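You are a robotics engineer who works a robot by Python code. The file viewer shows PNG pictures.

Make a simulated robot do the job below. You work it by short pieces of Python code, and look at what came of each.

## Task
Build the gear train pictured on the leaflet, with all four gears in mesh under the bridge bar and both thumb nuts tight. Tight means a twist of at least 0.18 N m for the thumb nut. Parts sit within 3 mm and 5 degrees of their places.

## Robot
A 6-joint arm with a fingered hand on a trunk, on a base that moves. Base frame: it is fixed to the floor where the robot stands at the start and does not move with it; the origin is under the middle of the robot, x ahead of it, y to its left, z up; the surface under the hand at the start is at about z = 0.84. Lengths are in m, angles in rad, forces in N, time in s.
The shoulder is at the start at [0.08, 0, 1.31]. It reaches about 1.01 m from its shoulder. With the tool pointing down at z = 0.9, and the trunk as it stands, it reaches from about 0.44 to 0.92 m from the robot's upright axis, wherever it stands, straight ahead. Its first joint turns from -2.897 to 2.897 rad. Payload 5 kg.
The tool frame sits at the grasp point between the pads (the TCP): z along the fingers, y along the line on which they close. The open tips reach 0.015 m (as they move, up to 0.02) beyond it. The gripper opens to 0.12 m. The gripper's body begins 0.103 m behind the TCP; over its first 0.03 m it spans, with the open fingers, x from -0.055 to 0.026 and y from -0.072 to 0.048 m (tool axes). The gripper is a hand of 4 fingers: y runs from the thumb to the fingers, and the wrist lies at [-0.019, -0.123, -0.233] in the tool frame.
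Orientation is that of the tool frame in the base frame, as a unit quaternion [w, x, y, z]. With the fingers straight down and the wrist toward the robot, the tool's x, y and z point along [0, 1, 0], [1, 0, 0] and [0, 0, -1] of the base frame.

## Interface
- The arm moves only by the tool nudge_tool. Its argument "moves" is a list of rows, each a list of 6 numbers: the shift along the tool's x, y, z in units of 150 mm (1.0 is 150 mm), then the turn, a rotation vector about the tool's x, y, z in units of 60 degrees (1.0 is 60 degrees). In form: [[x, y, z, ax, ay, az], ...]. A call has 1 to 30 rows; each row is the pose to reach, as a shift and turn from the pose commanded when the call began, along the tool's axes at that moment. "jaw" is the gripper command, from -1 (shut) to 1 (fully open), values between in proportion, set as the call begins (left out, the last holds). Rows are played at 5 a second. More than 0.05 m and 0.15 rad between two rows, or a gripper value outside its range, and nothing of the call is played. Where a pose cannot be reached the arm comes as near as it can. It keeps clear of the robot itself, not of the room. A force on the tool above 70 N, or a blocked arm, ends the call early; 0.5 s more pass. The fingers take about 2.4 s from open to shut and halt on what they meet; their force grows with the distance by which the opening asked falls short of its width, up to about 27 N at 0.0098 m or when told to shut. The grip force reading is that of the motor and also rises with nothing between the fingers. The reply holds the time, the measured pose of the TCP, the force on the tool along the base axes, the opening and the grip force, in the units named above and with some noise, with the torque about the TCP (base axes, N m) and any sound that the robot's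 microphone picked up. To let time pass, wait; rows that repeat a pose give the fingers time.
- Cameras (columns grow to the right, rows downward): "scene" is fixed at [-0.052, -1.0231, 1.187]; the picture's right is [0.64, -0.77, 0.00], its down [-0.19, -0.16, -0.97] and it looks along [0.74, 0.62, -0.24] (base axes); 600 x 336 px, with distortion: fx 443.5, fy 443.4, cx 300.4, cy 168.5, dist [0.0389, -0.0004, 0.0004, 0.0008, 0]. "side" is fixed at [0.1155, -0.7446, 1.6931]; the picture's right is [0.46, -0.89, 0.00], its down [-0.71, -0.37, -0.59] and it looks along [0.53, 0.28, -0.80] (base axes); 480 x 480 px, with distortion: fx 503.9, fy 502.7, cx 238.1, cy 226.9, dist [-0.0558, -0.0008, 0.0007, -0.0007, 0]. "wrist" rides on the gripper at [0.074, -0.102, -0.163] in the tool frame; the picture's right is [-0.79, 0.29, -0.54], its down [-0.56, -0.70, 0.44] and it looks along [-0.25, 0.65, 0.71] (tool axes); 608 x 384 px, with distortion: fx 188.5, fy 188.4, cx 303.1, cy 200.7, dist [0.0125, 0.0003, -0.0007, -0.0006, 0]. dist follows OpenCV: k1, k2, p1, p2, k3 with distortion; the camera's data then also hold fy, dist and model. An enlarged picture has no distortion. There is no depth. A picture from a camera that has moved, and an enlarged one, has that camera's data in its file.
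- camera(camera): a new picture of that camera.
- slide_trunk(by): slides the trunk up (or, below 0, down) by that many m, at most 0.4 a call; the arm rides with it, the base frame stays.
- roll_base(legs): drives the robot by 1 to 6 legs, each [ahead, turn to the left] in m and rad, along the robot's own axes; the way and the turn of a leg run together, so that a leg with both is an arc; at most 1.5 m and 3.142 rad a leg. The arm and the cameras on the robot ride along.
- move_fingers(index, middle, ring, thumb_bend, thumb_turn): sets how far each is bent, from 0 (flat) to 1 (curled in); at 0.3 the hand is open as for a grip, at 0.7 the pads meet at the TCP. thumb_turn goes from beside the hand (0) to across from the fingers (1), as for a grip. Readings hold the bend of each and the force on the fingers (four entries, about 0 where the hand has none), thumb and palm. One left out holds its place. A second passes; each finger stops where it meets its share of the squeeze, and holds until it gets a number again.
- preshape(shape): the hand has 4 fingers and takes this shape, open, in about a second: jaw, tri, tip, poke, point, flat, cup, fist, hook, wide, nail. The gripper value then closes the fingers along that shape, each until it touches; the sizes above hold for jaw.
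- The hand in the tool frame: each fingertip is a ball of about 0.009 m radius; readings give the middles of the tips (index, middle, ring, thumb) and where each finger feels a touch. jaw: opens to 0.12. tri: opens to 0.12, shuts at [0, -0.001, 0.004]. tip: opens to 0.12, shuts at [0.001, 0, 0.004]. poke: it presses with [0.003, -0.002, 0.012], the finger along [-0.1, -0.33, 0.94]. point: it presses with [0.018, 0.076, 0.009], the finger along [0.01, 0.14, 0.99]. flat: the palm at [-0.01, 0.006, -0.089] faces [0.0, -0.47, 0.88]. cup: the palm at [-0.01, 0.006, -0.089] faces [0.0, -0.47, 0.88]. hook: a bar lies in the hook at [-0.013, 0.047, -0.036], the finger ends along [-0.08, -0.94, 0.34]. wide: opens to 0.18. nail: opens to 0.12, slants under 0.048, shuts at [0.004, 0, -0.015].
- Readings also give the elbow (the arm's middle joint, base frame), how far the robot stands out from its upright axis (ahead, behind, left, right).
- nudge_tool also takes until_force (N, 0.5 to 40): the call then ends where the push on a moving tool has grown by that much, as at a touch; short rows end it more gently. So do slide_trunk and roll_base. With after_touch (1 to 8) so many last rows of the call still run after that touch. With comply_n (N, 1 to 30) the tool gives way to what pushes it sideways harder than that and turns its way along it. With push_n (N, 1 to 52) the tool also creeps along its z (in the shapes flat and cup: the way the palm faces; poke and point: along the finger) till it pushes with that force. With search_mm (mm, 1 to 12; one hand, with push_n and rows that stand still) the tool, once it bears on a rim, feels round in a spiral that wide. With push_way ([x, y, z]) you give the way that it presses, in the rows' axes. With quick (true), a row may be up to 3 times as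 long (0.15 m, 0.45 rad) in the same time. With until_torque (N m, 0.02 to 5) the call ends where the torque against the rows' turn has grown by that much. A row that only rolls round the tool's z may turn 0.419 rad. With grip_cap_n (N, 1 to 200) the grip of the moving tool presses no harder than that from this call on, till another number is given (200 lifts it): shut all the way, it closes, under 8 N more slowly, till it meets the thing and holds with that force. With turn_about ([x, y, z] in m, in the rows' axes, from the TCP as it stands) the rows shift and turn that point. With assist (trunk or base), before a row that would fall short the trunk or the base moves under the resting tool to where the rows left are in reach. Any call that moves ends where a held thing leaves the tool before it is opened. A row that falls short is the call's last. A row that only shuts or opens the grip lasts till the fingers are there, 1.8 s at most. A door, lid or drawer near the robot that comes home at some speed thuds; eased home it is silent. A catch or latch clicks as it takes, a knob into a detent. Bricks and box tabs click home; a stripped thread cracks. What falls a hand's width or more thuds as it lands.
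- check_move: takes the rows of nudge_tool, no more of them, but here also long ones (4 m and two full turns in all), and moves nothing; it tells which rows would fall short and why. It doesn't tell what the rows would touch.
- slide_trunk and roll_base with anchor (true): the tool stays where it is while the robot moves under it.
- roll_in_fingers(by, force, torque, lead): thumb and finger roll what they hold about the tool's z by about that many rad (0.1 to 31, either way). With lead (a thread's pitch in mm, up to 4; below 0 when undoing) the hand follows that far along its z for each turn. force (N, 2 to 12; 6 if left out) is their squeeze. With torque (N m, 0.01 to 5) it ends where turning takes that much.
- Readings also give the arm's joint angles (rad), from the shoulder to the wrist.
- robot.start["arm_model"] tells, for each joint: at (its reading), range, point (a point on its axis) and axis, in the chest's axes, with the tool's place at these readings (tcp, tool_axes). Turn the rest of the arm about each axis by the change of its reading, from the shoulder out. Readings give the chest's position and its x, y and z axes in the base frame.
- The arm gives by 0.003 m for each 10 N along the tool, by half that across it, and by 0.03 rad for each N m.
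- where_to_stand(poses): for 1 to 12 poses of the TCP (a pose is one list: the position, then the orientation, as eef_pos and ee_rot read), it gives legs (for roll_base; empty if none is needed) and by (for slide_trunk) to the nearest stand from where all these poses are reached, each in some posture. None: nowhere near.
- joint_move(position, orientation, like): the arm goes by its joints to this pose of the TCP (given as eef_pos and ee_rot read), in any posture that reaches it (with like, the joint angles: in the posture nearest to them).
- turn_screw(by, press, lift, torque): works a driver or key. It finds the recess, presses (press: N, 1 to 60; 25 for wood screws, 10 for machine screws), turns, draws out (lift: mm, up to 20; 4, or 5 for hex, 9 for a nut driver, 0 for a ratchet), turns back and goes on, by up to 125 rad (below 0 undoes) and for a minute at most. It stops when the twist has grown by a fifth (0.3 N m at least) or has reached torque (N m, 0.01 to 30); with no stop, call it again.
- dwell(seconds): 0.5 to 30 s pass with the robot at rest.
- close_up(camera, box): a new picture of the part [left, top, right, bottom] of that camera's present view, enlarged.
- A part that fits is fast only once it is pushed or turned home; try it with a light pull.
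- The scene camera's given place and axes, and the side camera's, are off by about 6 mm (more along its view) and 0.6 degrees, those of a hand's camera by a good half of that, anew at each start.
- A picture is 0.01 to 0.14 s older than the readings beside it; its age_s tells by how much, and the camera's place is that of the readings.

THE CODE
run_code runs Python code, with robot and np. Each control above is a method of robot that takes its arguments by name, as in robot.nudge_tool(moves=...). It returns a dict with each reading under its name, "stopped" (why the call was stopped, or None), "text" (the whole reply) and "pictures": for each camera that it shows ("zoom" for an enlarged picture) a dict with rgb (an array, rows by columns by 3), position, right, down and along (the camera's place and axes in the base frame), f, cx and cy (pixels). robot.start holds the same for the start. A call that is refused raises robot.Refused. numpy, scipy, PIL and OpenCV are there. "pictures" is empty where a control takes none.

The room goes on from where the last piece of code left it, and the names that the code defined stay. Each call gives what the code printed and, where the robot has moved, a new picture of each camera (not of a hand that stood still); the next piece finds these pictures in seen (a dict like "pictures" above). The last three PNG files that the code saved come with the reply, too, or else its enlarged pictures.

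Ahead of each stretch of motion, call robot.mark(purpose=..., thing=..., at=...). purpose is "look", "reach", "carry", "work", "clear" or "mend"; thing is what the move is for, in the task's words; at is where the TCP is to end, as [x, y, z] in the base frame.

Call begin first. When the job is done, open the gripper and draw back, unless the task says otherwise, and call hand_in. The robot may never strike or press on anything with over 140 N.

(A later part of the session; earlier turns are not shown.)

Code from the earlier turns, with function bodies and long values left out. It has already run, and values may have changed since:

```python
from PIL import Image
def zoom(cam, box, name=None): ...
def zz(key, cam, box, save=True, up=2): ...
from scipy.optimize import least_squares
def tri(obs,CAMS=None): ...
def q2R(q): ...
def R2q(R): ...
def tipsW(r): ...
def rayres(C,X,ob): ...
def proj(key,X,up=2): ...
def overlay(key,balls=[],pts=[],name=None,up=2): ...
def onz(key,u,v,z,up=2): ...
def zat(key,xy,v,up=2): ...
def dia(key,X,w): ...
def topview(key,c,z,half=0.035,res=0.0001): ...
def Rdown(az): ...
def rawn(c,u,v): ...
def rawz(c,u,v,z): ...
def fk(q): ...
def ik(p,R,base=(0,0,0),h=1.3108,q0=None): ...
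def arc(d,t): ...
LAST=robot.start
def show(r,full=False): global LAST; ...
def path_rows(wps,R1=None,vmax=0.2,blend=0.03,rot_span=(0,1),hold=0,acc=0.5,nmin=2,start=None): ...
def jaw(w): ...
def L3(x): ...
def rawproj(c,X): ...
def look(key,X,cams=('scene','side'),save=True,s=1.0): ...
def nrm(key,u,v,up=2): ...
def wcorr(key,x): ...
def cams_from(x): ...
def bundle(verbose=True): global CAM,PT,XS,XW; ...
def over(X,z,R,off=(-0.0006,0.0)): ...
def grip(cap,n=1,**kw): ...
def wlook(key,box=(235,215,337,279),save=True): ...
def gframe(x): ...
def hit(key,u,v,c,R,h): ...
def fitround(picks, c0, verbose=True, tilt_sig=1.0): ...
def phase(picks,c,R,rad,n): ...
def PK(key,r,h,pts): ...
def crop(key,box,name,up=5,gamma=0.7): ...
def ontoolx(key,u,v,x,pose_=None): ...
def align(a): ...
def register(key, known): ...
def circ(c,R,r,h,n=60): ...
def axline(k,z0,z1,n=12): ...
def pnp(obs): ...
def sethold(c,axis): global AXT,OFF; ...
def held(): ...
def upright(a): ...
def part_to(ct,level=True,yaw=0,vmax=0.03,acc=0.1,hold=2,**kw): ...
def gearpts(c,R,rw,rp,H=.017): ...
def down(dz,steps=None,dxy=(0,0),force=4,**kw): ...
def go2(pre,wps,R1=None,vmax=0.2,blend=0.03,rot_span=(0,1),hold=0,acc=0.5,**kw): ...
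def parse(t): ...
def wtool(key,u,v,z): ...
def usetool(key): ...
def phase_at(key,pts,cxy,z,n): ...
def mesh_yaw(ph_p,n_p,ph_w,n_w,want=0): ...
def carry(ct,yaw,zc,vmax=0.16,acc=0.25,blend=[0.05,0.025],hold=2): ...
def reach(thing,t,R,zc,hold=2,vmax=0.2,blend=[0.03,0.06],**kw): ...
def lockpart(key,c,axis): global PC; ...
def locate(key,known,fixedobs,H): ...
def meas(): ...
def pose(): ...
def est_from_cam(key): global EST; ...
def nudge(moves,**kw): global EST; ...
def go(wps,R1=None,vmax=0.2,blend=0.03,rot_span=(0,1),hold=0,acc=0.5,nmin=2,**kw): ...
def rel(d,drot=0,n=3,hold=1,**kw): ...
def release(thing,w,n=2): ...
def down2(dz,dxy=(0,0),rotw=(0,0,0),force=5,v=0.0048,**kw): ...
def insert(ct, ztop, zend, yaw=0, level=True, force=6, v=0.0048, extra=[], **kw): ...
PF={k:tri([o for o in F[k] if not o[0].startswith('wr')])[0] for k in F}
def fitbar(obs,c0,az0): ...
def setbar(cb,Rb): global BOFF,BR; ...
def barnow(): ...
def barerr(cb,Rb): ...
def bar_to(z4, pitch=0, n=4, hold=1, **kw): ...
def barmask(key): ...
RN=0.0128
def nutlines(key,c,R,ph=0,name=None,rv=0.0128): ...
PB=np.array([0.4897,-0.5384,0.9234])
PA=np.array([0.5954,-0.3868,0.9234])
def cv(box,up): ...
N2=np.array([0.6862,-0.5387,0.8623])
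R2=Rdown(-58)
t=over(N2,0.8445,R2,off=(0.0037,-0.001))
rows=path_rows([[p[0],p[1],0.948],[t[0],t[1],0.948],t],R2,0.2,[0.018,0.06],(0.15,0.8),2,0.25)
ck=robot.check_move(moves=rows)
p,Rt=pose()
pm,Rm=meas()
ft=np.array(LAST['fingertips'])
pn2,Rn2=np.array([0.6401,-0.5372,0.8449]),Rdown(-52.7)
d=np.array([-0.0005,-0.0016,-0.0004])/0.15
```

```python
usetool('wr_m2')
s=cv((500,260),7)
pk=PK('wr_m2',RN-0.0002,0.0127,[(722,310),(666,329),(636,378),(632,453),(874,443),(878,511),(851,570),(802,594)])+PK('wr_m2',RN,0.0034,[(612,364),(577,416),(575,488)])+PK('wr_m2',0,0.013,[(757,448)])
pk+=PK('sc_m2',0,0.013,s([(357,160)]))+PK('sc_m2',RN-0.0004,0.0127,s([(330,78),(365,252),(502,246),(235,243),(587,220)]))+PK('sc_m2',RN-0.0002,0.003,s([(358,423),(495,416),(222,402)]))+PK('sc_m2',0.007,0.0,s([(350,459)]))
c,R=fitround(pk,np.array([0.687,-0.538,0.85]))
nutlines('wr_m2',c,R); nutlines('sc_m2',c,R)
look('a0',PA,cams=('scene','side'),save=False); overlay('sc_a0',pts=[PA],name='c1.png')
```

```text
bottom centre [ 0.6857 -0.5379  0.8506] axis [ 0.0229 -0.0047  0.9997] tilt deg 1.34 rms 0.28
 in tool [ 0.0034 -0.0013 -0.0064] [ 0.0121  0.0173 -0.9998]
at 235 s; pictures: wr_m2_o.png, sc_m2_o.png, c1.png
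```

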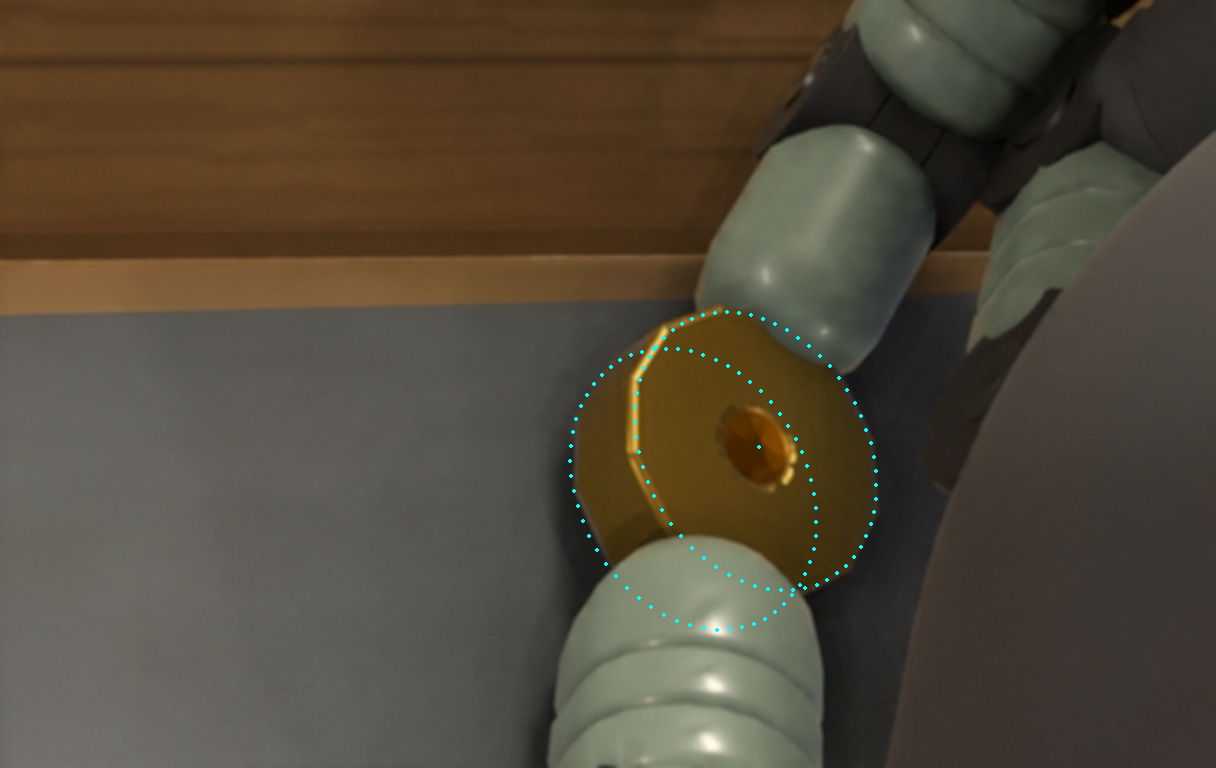

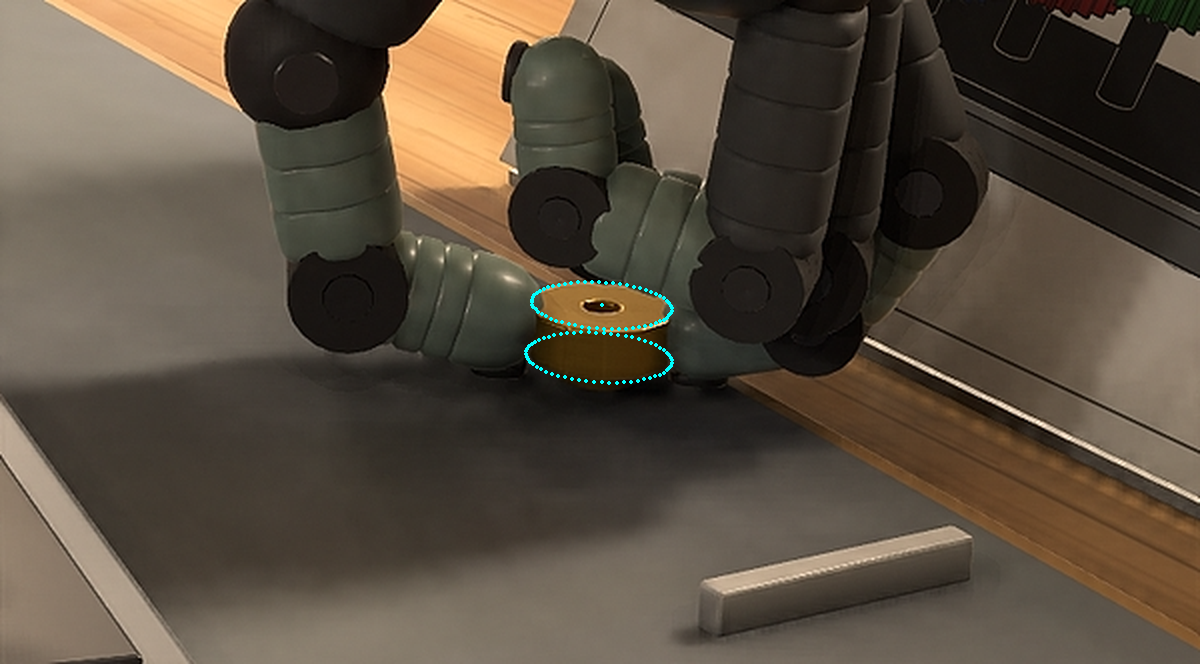

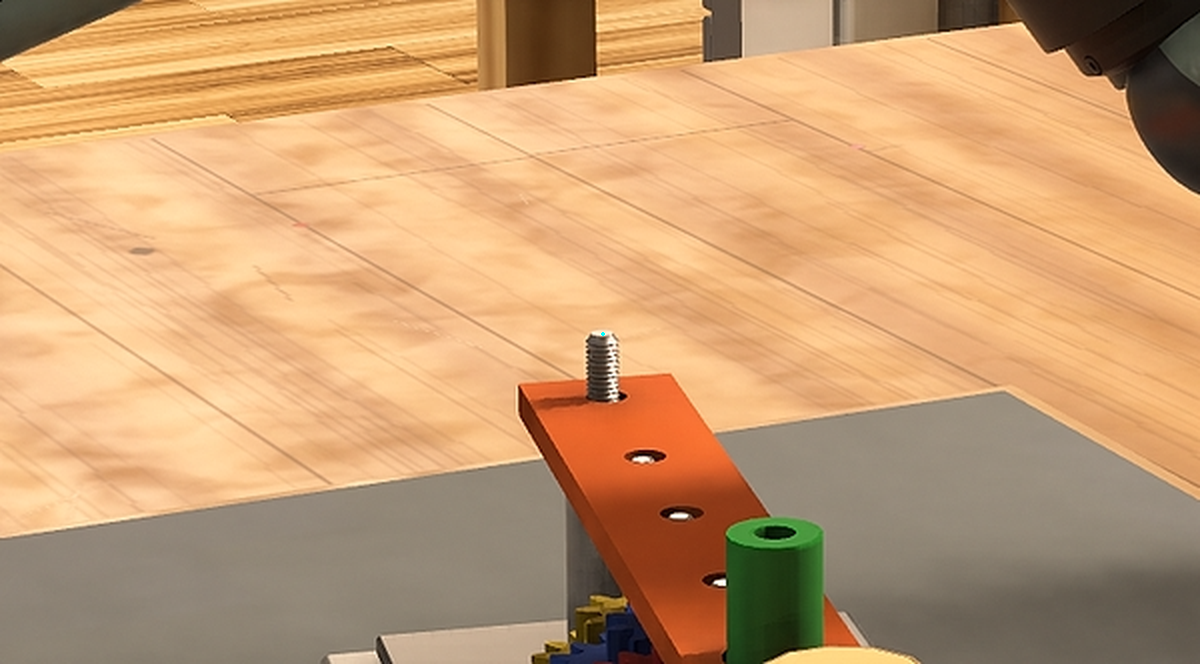

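```python
p,Rt=pose()
sethold(c,0.35*R[:,2]+0.65*(-Rt[:,2]))
PA=np.array([0.5953,-0.3867,0.9234])
ct=PA+[0,0,0.004]
robot.mark(purpose='carry',thing='thumb nut',at=L3(ct+[-0.001,-0.003,-0.0064]))
r=carry(ct,24,0.944,blend=[0.06,0.018])
wlook('m3',(245,195,347,259))
look('m3',PA+[0,0,0.005],cams=('scene',),save=False)
look('m3',PA+[0,0,0.005],cams=('side',),save=False)
crop('sc_m3',(500,220,710,450),'c1.png',up=8,gamma=0.7)
crop('wr_m3',(510,280,890,620),'c2.png',up=5,gamma=0.7)
```

```text
t 237.8 pos [0.5937, -0.3876, 0.9214] az -34.46 zax [0.0008 0.0027] F [0.4, -0.7, -0.1] T [-0.02, 0.02, 0.01] w 0.0197 gf 8.8 ff [7.8, 0.0, 0.1, 0.1, 7.7, 0.1] stop None
   | mean force: [-0.03, -0.18, -0.09]
   | touch: [[0.0033, 0.0122, -0.0144], -, -, [0.0049, -0.0125, -0.0164]]
   | joints allow a turn about the tool's z of: [1.047, -1.222]
   reading - commanded mm [-0.8  2.7  0.4]
   part error mm [-0.17  0.66  0.18] axis [ 0.0026 -0.001   1.    ]
at 238 s; pictures: scene, wrist, side, wr_m3.png, c1.png, c2.png
```

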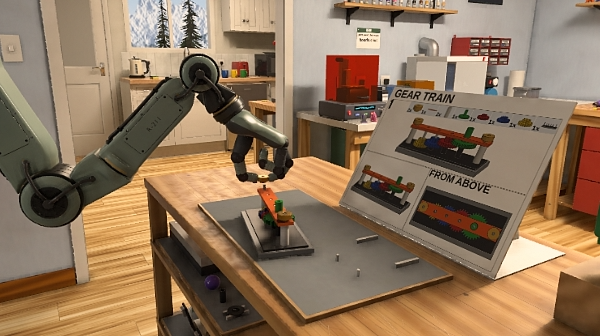

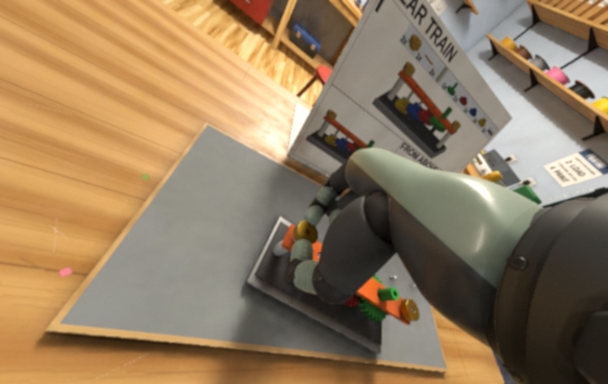

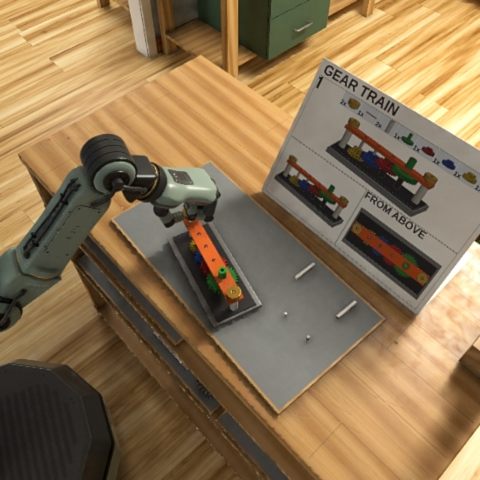

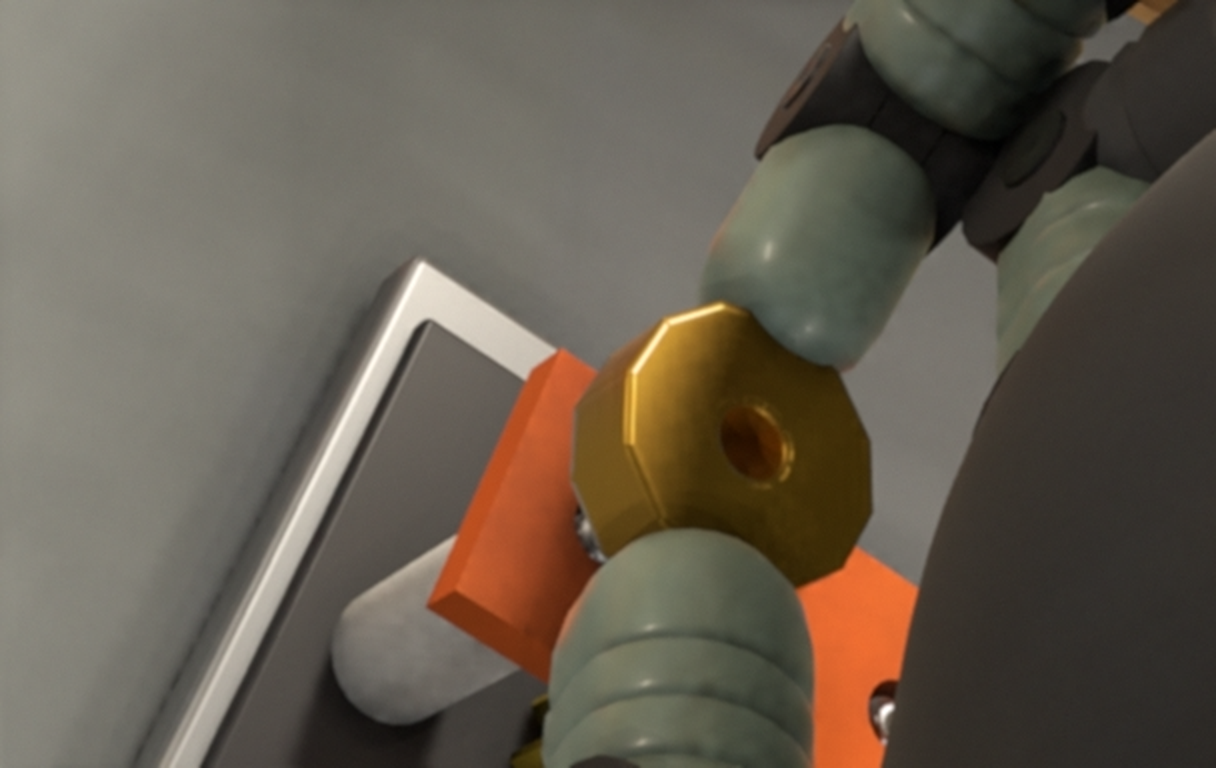

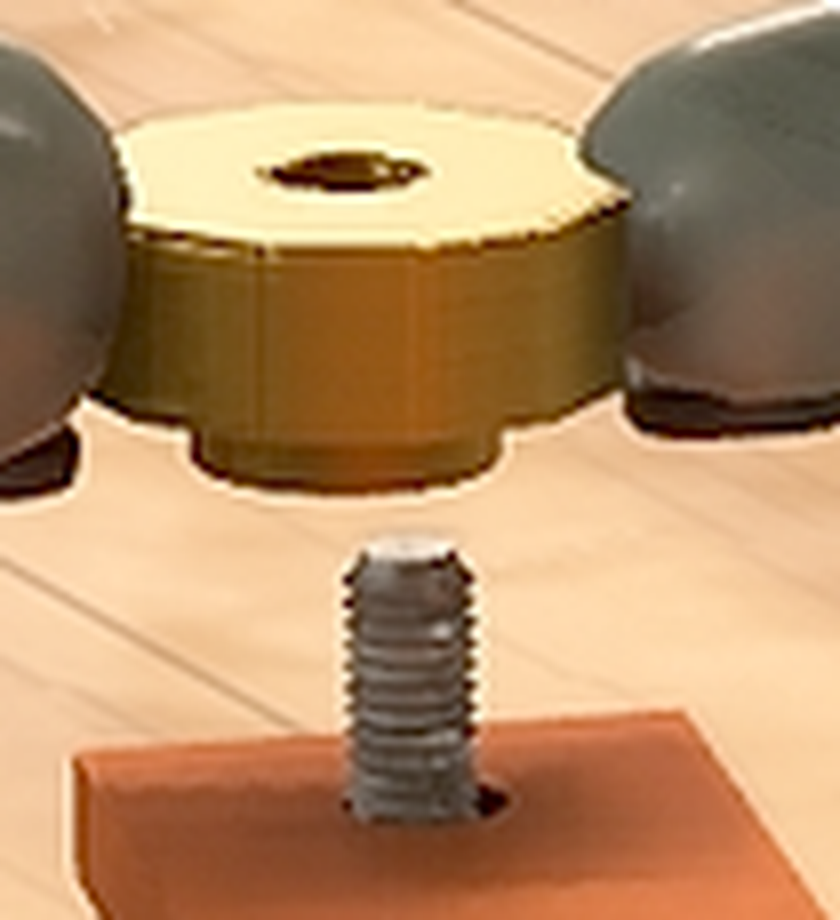

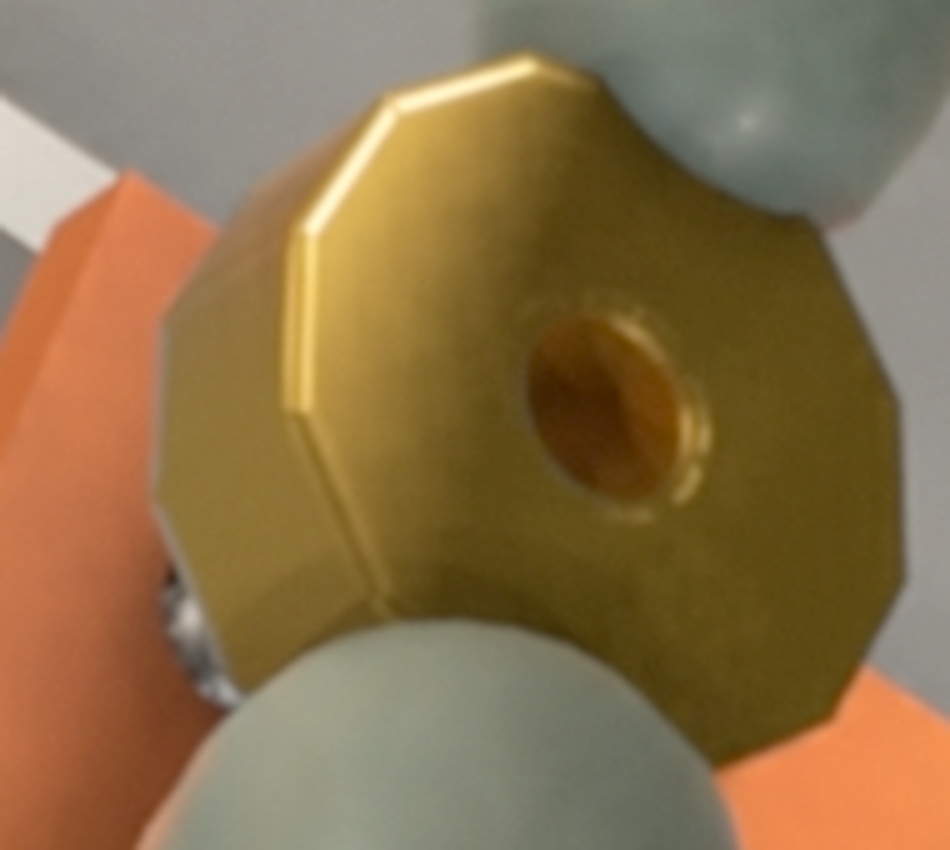

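```python
overlay('sd_m3',name='c3.png')
crop('sd_m3',(380,380,600,640),'c4.png',up=8,gamma=0.6)
print(proj('sd_m3',PA),proj('sd_m3',[PA[0],PA[1],0.911]))
```

```text
(array([486.941 , 495.6262]), np.float64(6170.284601805583)) (array([492.725 , 541.6398]), np.float64(6107.719223010362))
at 238 s; pictures: c3.png, c4.png
```

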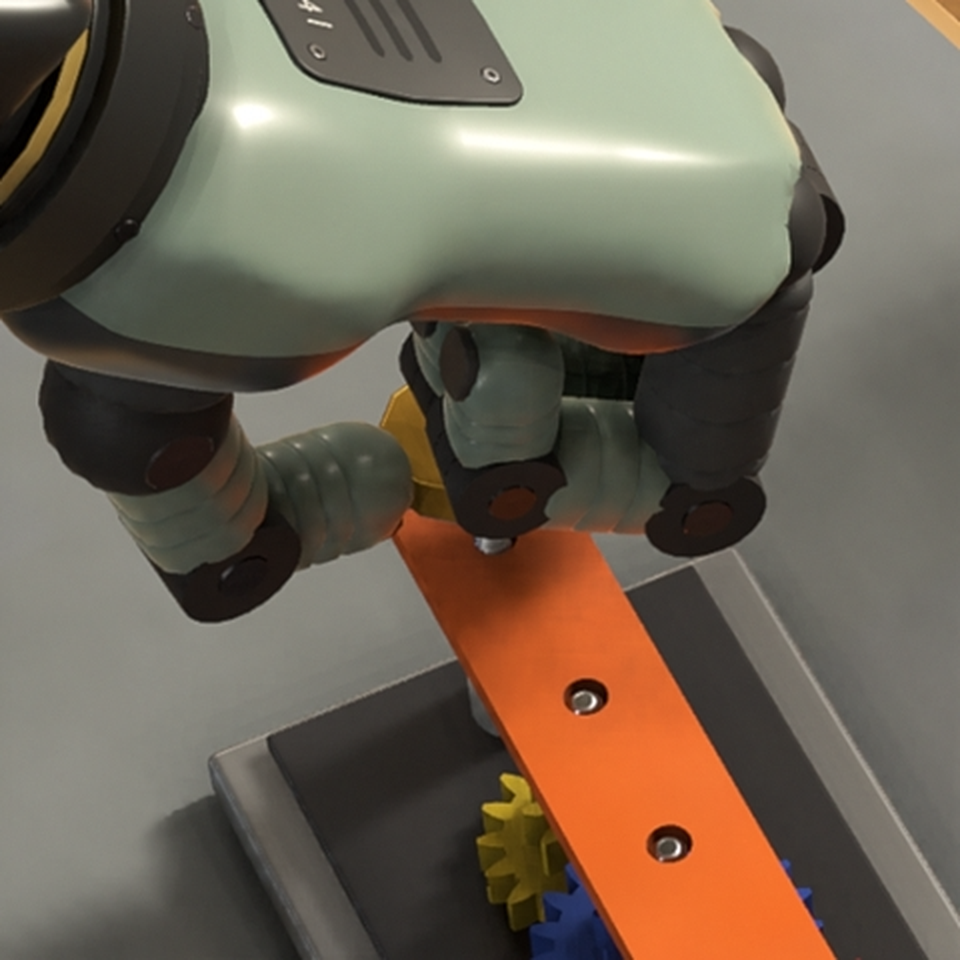

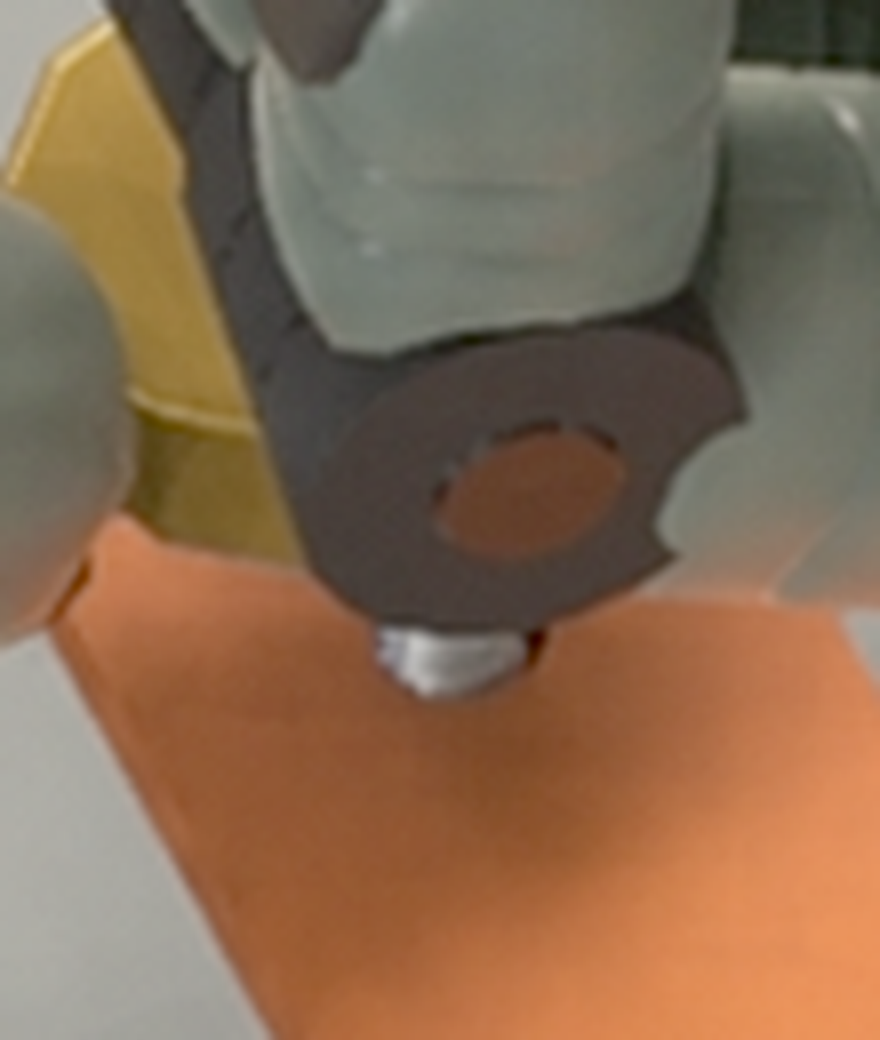

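```python
w=cv((510,280),5); s=cv((500,220),8); d=cv((380,380),8)
usetool('wr_m3')
pk_s=PK('sc_m3',0,0.013,s([(343,171)]))+PK('sc_m3',RN-0.0004,0.0127,s([(340,101),(262,250),(418,250),(545,233),(140,235)]))+PK('sc_m3',RN-0.0002,0.003,s([(262,442),(415,442),(140,422),(545,426)]))+PK('sc_m3',0.007,0.0,s([(347,493),(191,455),(502,452)]))
pk_d=PK('sd_m3',RN-0.0002,0.0127,d([(53,70),(105,24),(10,185),(155,412),(250,432)]))+PK('sd_m3',RN-0.0002,0.003,d([(150,540),(300,568)]))
pk_w=PK('wr_m3',RN-0.0002,0.0127,w([(532,60),(390,108),(305,232),(297,410),(899,405),(905,578),(835,718)]))+PK('wr_m3',RN,0.0034,w([(252,195),(163,320),(156,503)]))+PK('wr_m3',0,0.013,w([(612,405)]))
print('post top seen in scene',s([(407,548)]),proj('sc_m3',PA)[0])
print('fixed only'); c1,R1_=fitround(pk_s+pk_d,held()[0]); print((c1-PA)*1000)
print('all, tool-based wrist'); c2,R2_=fitround(pk_s+pk_d+pk_w,held()[0]); print((c2-PA)*1000)
cL=onz('sc_m3',*s([(85,753)])[0],0.911); cR=onz('sc_m3',*s([(683,711)])[0],0.911)
print('corners scene',cL,cR,' wrist',onz('wr_m3',452,592,0.911),onz('wr_m3',561,349,0.911))
u=np.array([np.cos(np.radians(55.1)),np.sin(np.radians(55.1)),0]); v=np.array([u[1],-u[0],0])
for X in (cL,cR,onz('wr_m3',452,592,0.911),onz('wr_m3',561,349,0.911)): print((X-PA)@u*1000,(X-PA)@v*1000)
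overlay('wr_m3',pts=[np.r_[PA[:2],0.911]+0.00285*np.array([np.cos(a),np.sin(a),0]) for a in np.linspace(0,6.28,24)],name='c1.png')
```

```text
post top seen in scene [(601.375, 356.625)] [602.6409 357.8688]
fixed only
bottom centre [ 0.5945 -0.3836  0.9279] axis [0.0128 0.0018 0.9999] tilt deg 0.74 rms 0.35
 in tool [ 0.0051 -0.0032 -0.0067] [ 0.0124  0.0129 -0.9998]
[-0.8196  3.1285  4.4714]
all, tool-based wrist
bottom centre [ 0.5949 -0.3843  0.9284] axis [-0.0191 -0.0114  0.9998] tilt deg 1.28 rms 0.60
 in tool [ 0.0048 -0.0025 -0.0073] [-0.0166 -0.006  -0.9998]
[-0.3918  2.4336  5.05  ]
corners scene [ 0.5928 -0.3683  0.911 ] [ 0.6152 -0.3843  0.911 ]  wrist [ 0.5923 -0.3715  0.911 ] [ 0.6154 -0.3881  0.911 ]
13.673537930454481 -12.56386417868742
13.415697890767964 14.949816160691647
10.740986838736902 -11.151098763211856
10.353462212408386 17.2701152417597
at 238 s; pictures: c1.png
```

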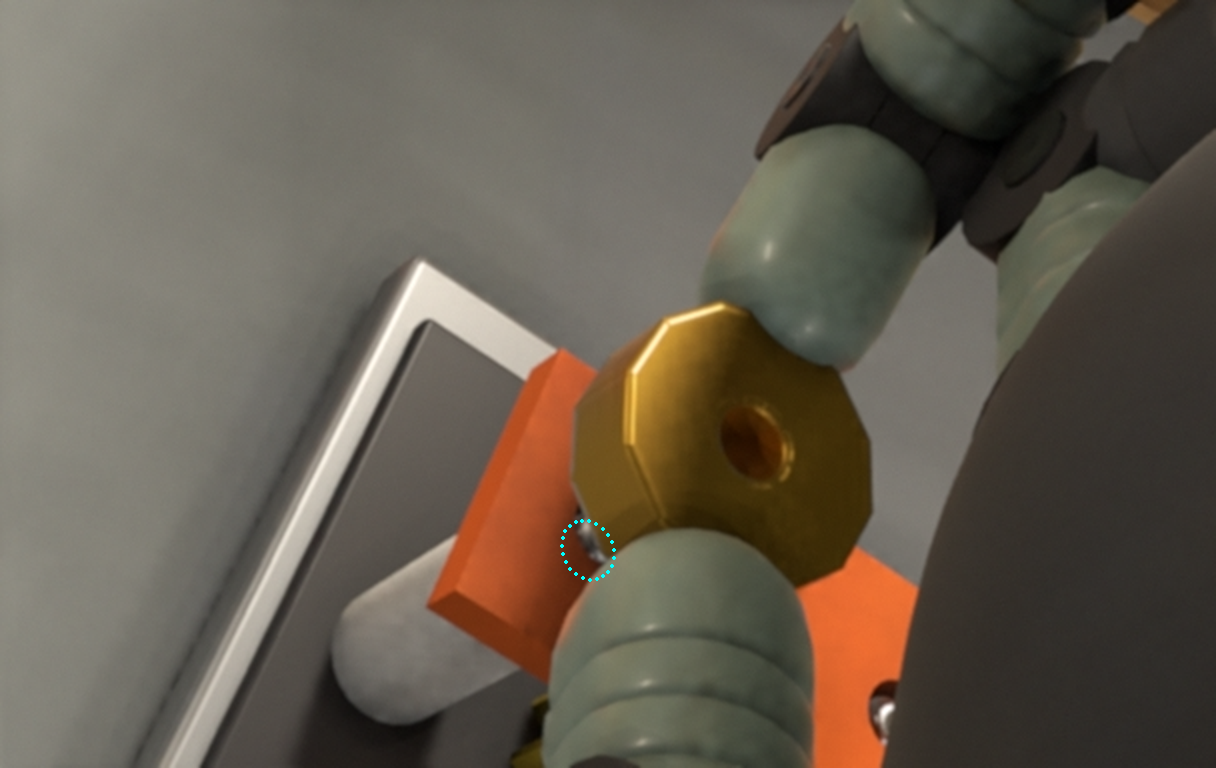

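```python
usetool('wr_m3')
register('wr_m3',[(np.array([PA[0],PA[1],0.911]),(602,533))])
print('corners',[( round((X-PA)@u*1000,1),round((X-PA)@v*1000,1)) for X in (onz('wr_m3',452,592,0.911),onz('wr_m3',561,349,0.911))])
c,R=fitround(pk_s+pk_d+pk_w,held()[0]); print((c-PA)*1000)
overlay('wr_m3',pts=[np.r_[PA[:2],0.911]+0.00285*np.array([np.cos(a),np.sin(a),0]) for a in np.linspace(0,6.28,24)],name='c1.png')
Image.open('c1.png').crop((500,440,700,620)).resize((800,720),Image.LANCZOS).save('c1.png')
nutlines('sd_m3',c,R)
```

```text
reg [-0.0504 -0.3441  0.2175] [ 0.01 -0.  ]
corners [(np.float64(11.4), np.float64(-13.4)), (np.float64(11.0), np.float64(14.8))]
bottom centre [ 0.5941 -0.3837  0.9279] axis [0.019  0.0001 0.9998] tilt deg 1.09 rms 0.31
 in tool [ 0.0048 -0.0034 -0.0068] [ 0.0145  0.0189 -0.9997]
[-1.1678  3.0272  4.5338]
at 238 s; pictures: c1.png, sd_m3_o.png
```

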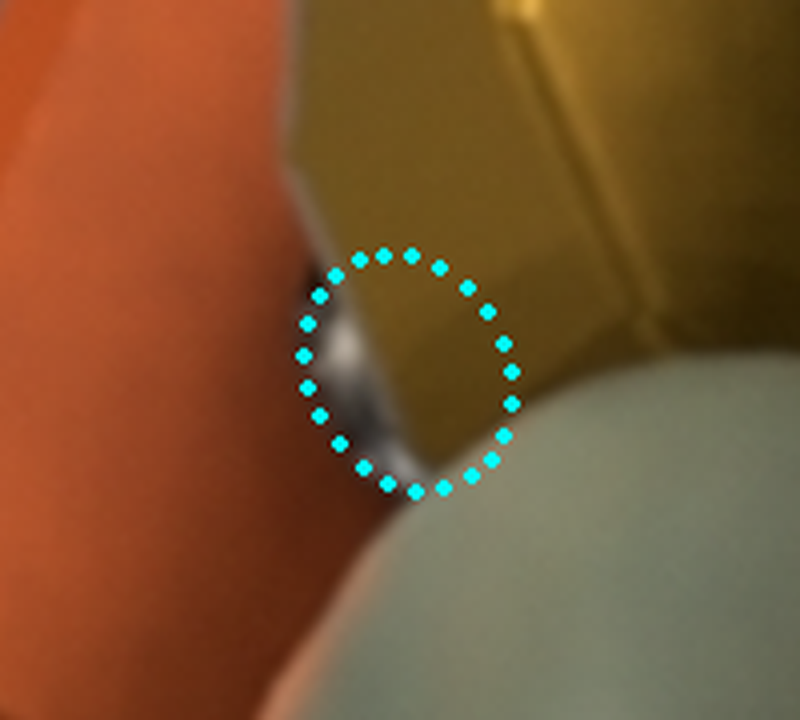

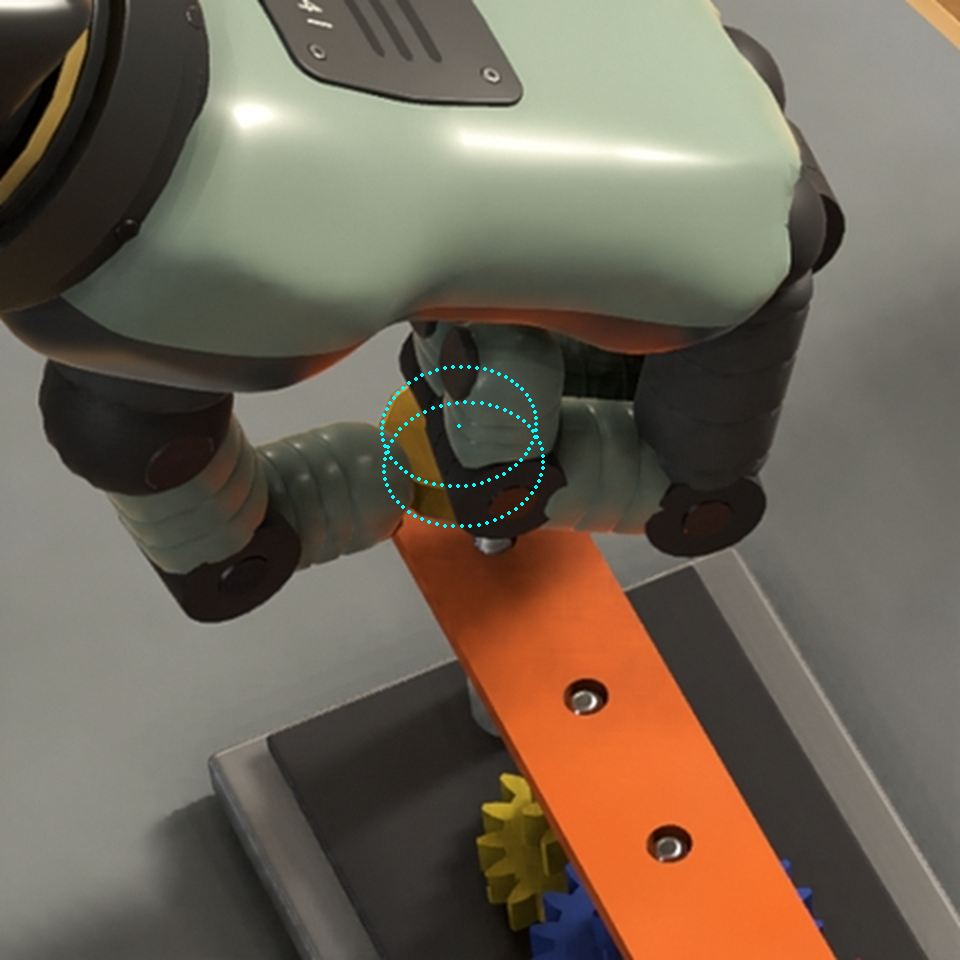

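```python
p,Rt=pose()
sethold(c+[0.00015,-0.00015,0],[0,0,1])
robot.mark(purpose='carry',thing='thumb nut',at=L3(p+[0.001,-0.0029,-0.0028]))
r=part_to(PA+[0,0,0.0017],level=False)
wlook('m4',(245,195,347,259))
look('m4',PA+[0,0,0.005],cams=('scene','side'),save=False)
crop('sc_m4',(500,220,710,450),'c1.png',up=8,gamma=0.7)
crop('sd_m4',(380,380,600,640),'c4.png',up=8,gamma=0.6)
```

```text
t 238.9 pos [0.5932, -0.3909, 0.9177] az -34.46 zax [0.0008 0.0027] F [-0.3, -0.1, -0.6] T [0.0, -0.01, 0.05] w 0.0197 gf 9.1 ff [7.8, 0.1, 0.0, 0.0, 7.8, 0.0] stop None
   | mean force: [0.13, -0.04, -0.32]
   | touch: [[0.0024, 0.0125, -0.0149], -, -, [0.0053, -0.0136, -0.017]]
   | joints allow a turn about the tool's z of: [1.047, -1.222]
   reading - commanded mm [-2.1  1.6 -0.6]
   part error mm [-0.51  0.39 -0.24] axis [ 0.0016 -0.0006  1.    ]
at 239 s; pictures: scene, wrist, side, wr_m4.png, c1.png, c4.png
```

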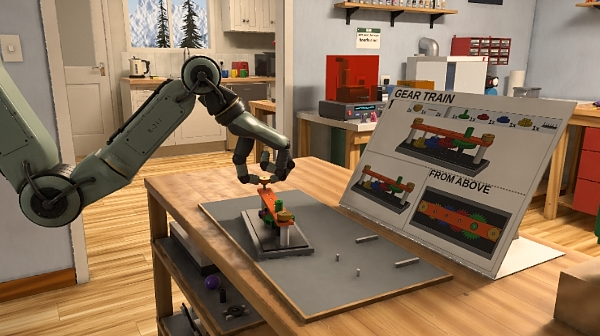

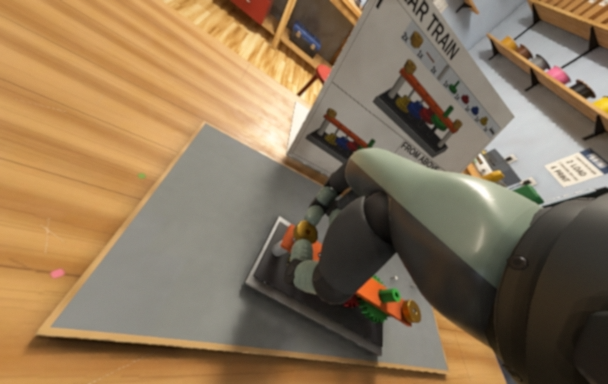

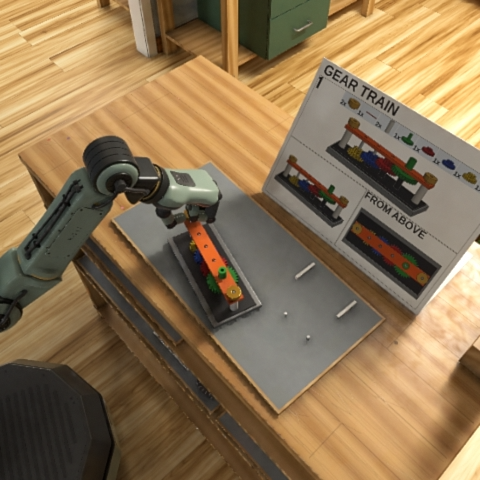

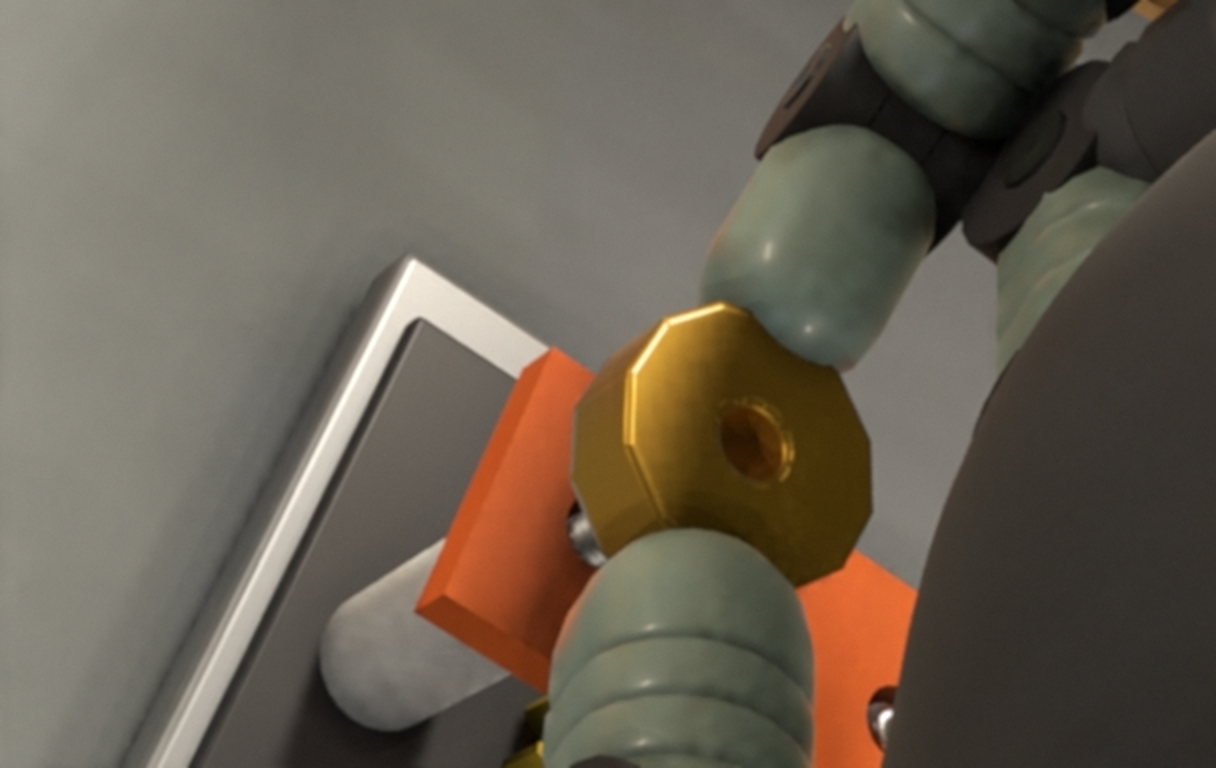

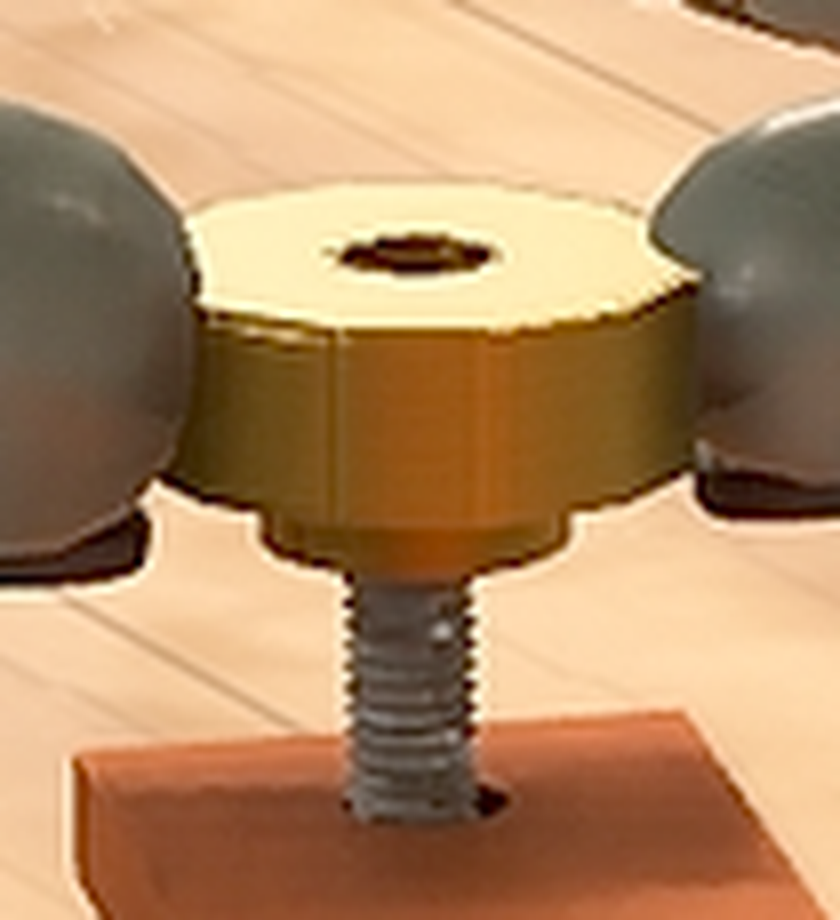

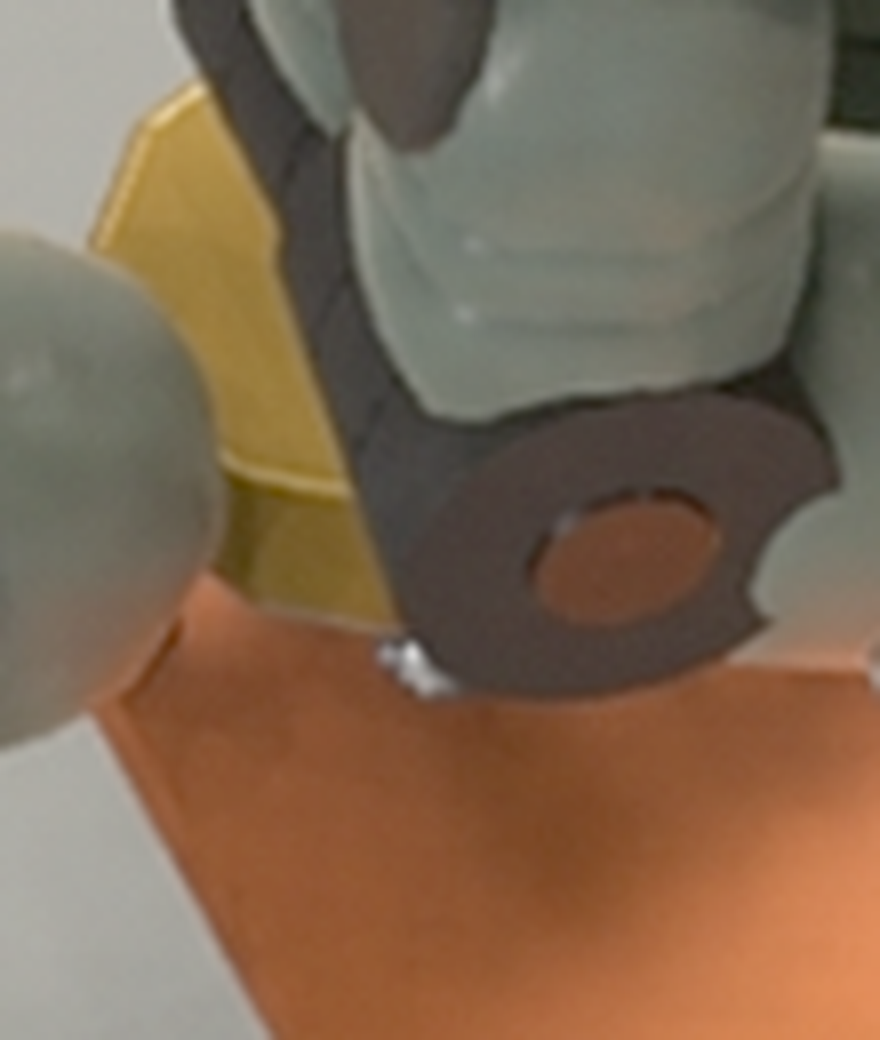

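```python
def shiftfit(X0,obs):
    def res(x): return np.concatenate([(proj(k,X0+x)[0]-proj(k,X0)[0]-np.array(dd))/proj(k,X0)[1]*1000 for k,dd in obs])
    s_=least_squares(res,np.zeros(3),x_scale=.001); print('shift mm',s_.x*1000,'res',np.round(s_.fun,2)); return s_.x
dx=shiftfit(c+[0,0,0.013],[('sc_m3',(71/4,83/4)),('sd_m3',(87.5/4,61/4))])
c4=c+[0.00015,-0.00015,0]+dx; print('nut - post',(c4-PA)*1000)
p,Rt=pose(); e=Rt.T@(PA-c4); print('correction tool mm',e*1000)
if np.hypot(e[0],e[1])<0.001:
    robot.mark(purpose='carry',thing='thumb nut',at=L3(p+[0,0,-0.0098]))
    zs=[0.0002,0.0008,0.0018,0.0032,0.0047,0.0062,0.0076,0.0087,0.0095,0.0102,0.0109,0.0116,0.0120,0.0120]
    rows=[[e[0]*min(1,(i+1)/2)/0.15,e[1]*min(1,(i+1)/2)/0.15,z/0.15,0,0,0] for i,z in enumerate(zs)]
    r=nudge(rows,until_force=2.5)
    wlook('m5',(245,195,347,259))
    look('m5',PA+[0,0,0.005],cams=('scene',),save=False)
    crop('sc_m5',(500,260,710,450),'c1.png',up=8,gamma=0.7)
    overlay('sc_m5',name='c2.png')
```

```text
shift mm [ 1.2589 -3.0399 -3.5512] res [-0.04  0.01  0.04 -0.01]
nut - post [ 0.2411 -0.1627  0.9827]
correction tool mm [-0.0053 -0.2924  0.9822]
t 240.6 pos [0.5959, -0.3927, 0.9178] az -34.46 zax [0.0018 0.0009] F [0.6, -0.3, 1.0] T [0.01, 0.0, -0.02] w 0.0199 gf 8.9 ff [8.1, 0.0, 0.0, 0.0, 8.0, 0.0] stop stopped in row 6: the force on the tool changed by as much as was asked; the commanded pose now lies on the row's line, as far along as the tool got
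   | touch: [[0.0024, 0.0114, -0.0154], -, -, [0.0034, -0.0133, -0.0169]]
   | joints allow a turn about the tool's z of: [1.047, -1.222]
   | stopped in row 6: the force on the tool changed by as much as was asked; the commanded pose now lies on the row's line, as far along as the tool got
   reading - commanded mm [ 1.3 -0.8 11.7]
at 241 s; pictures: scene, wrist, side, wr_m5.png, c1.png, c2.png
```

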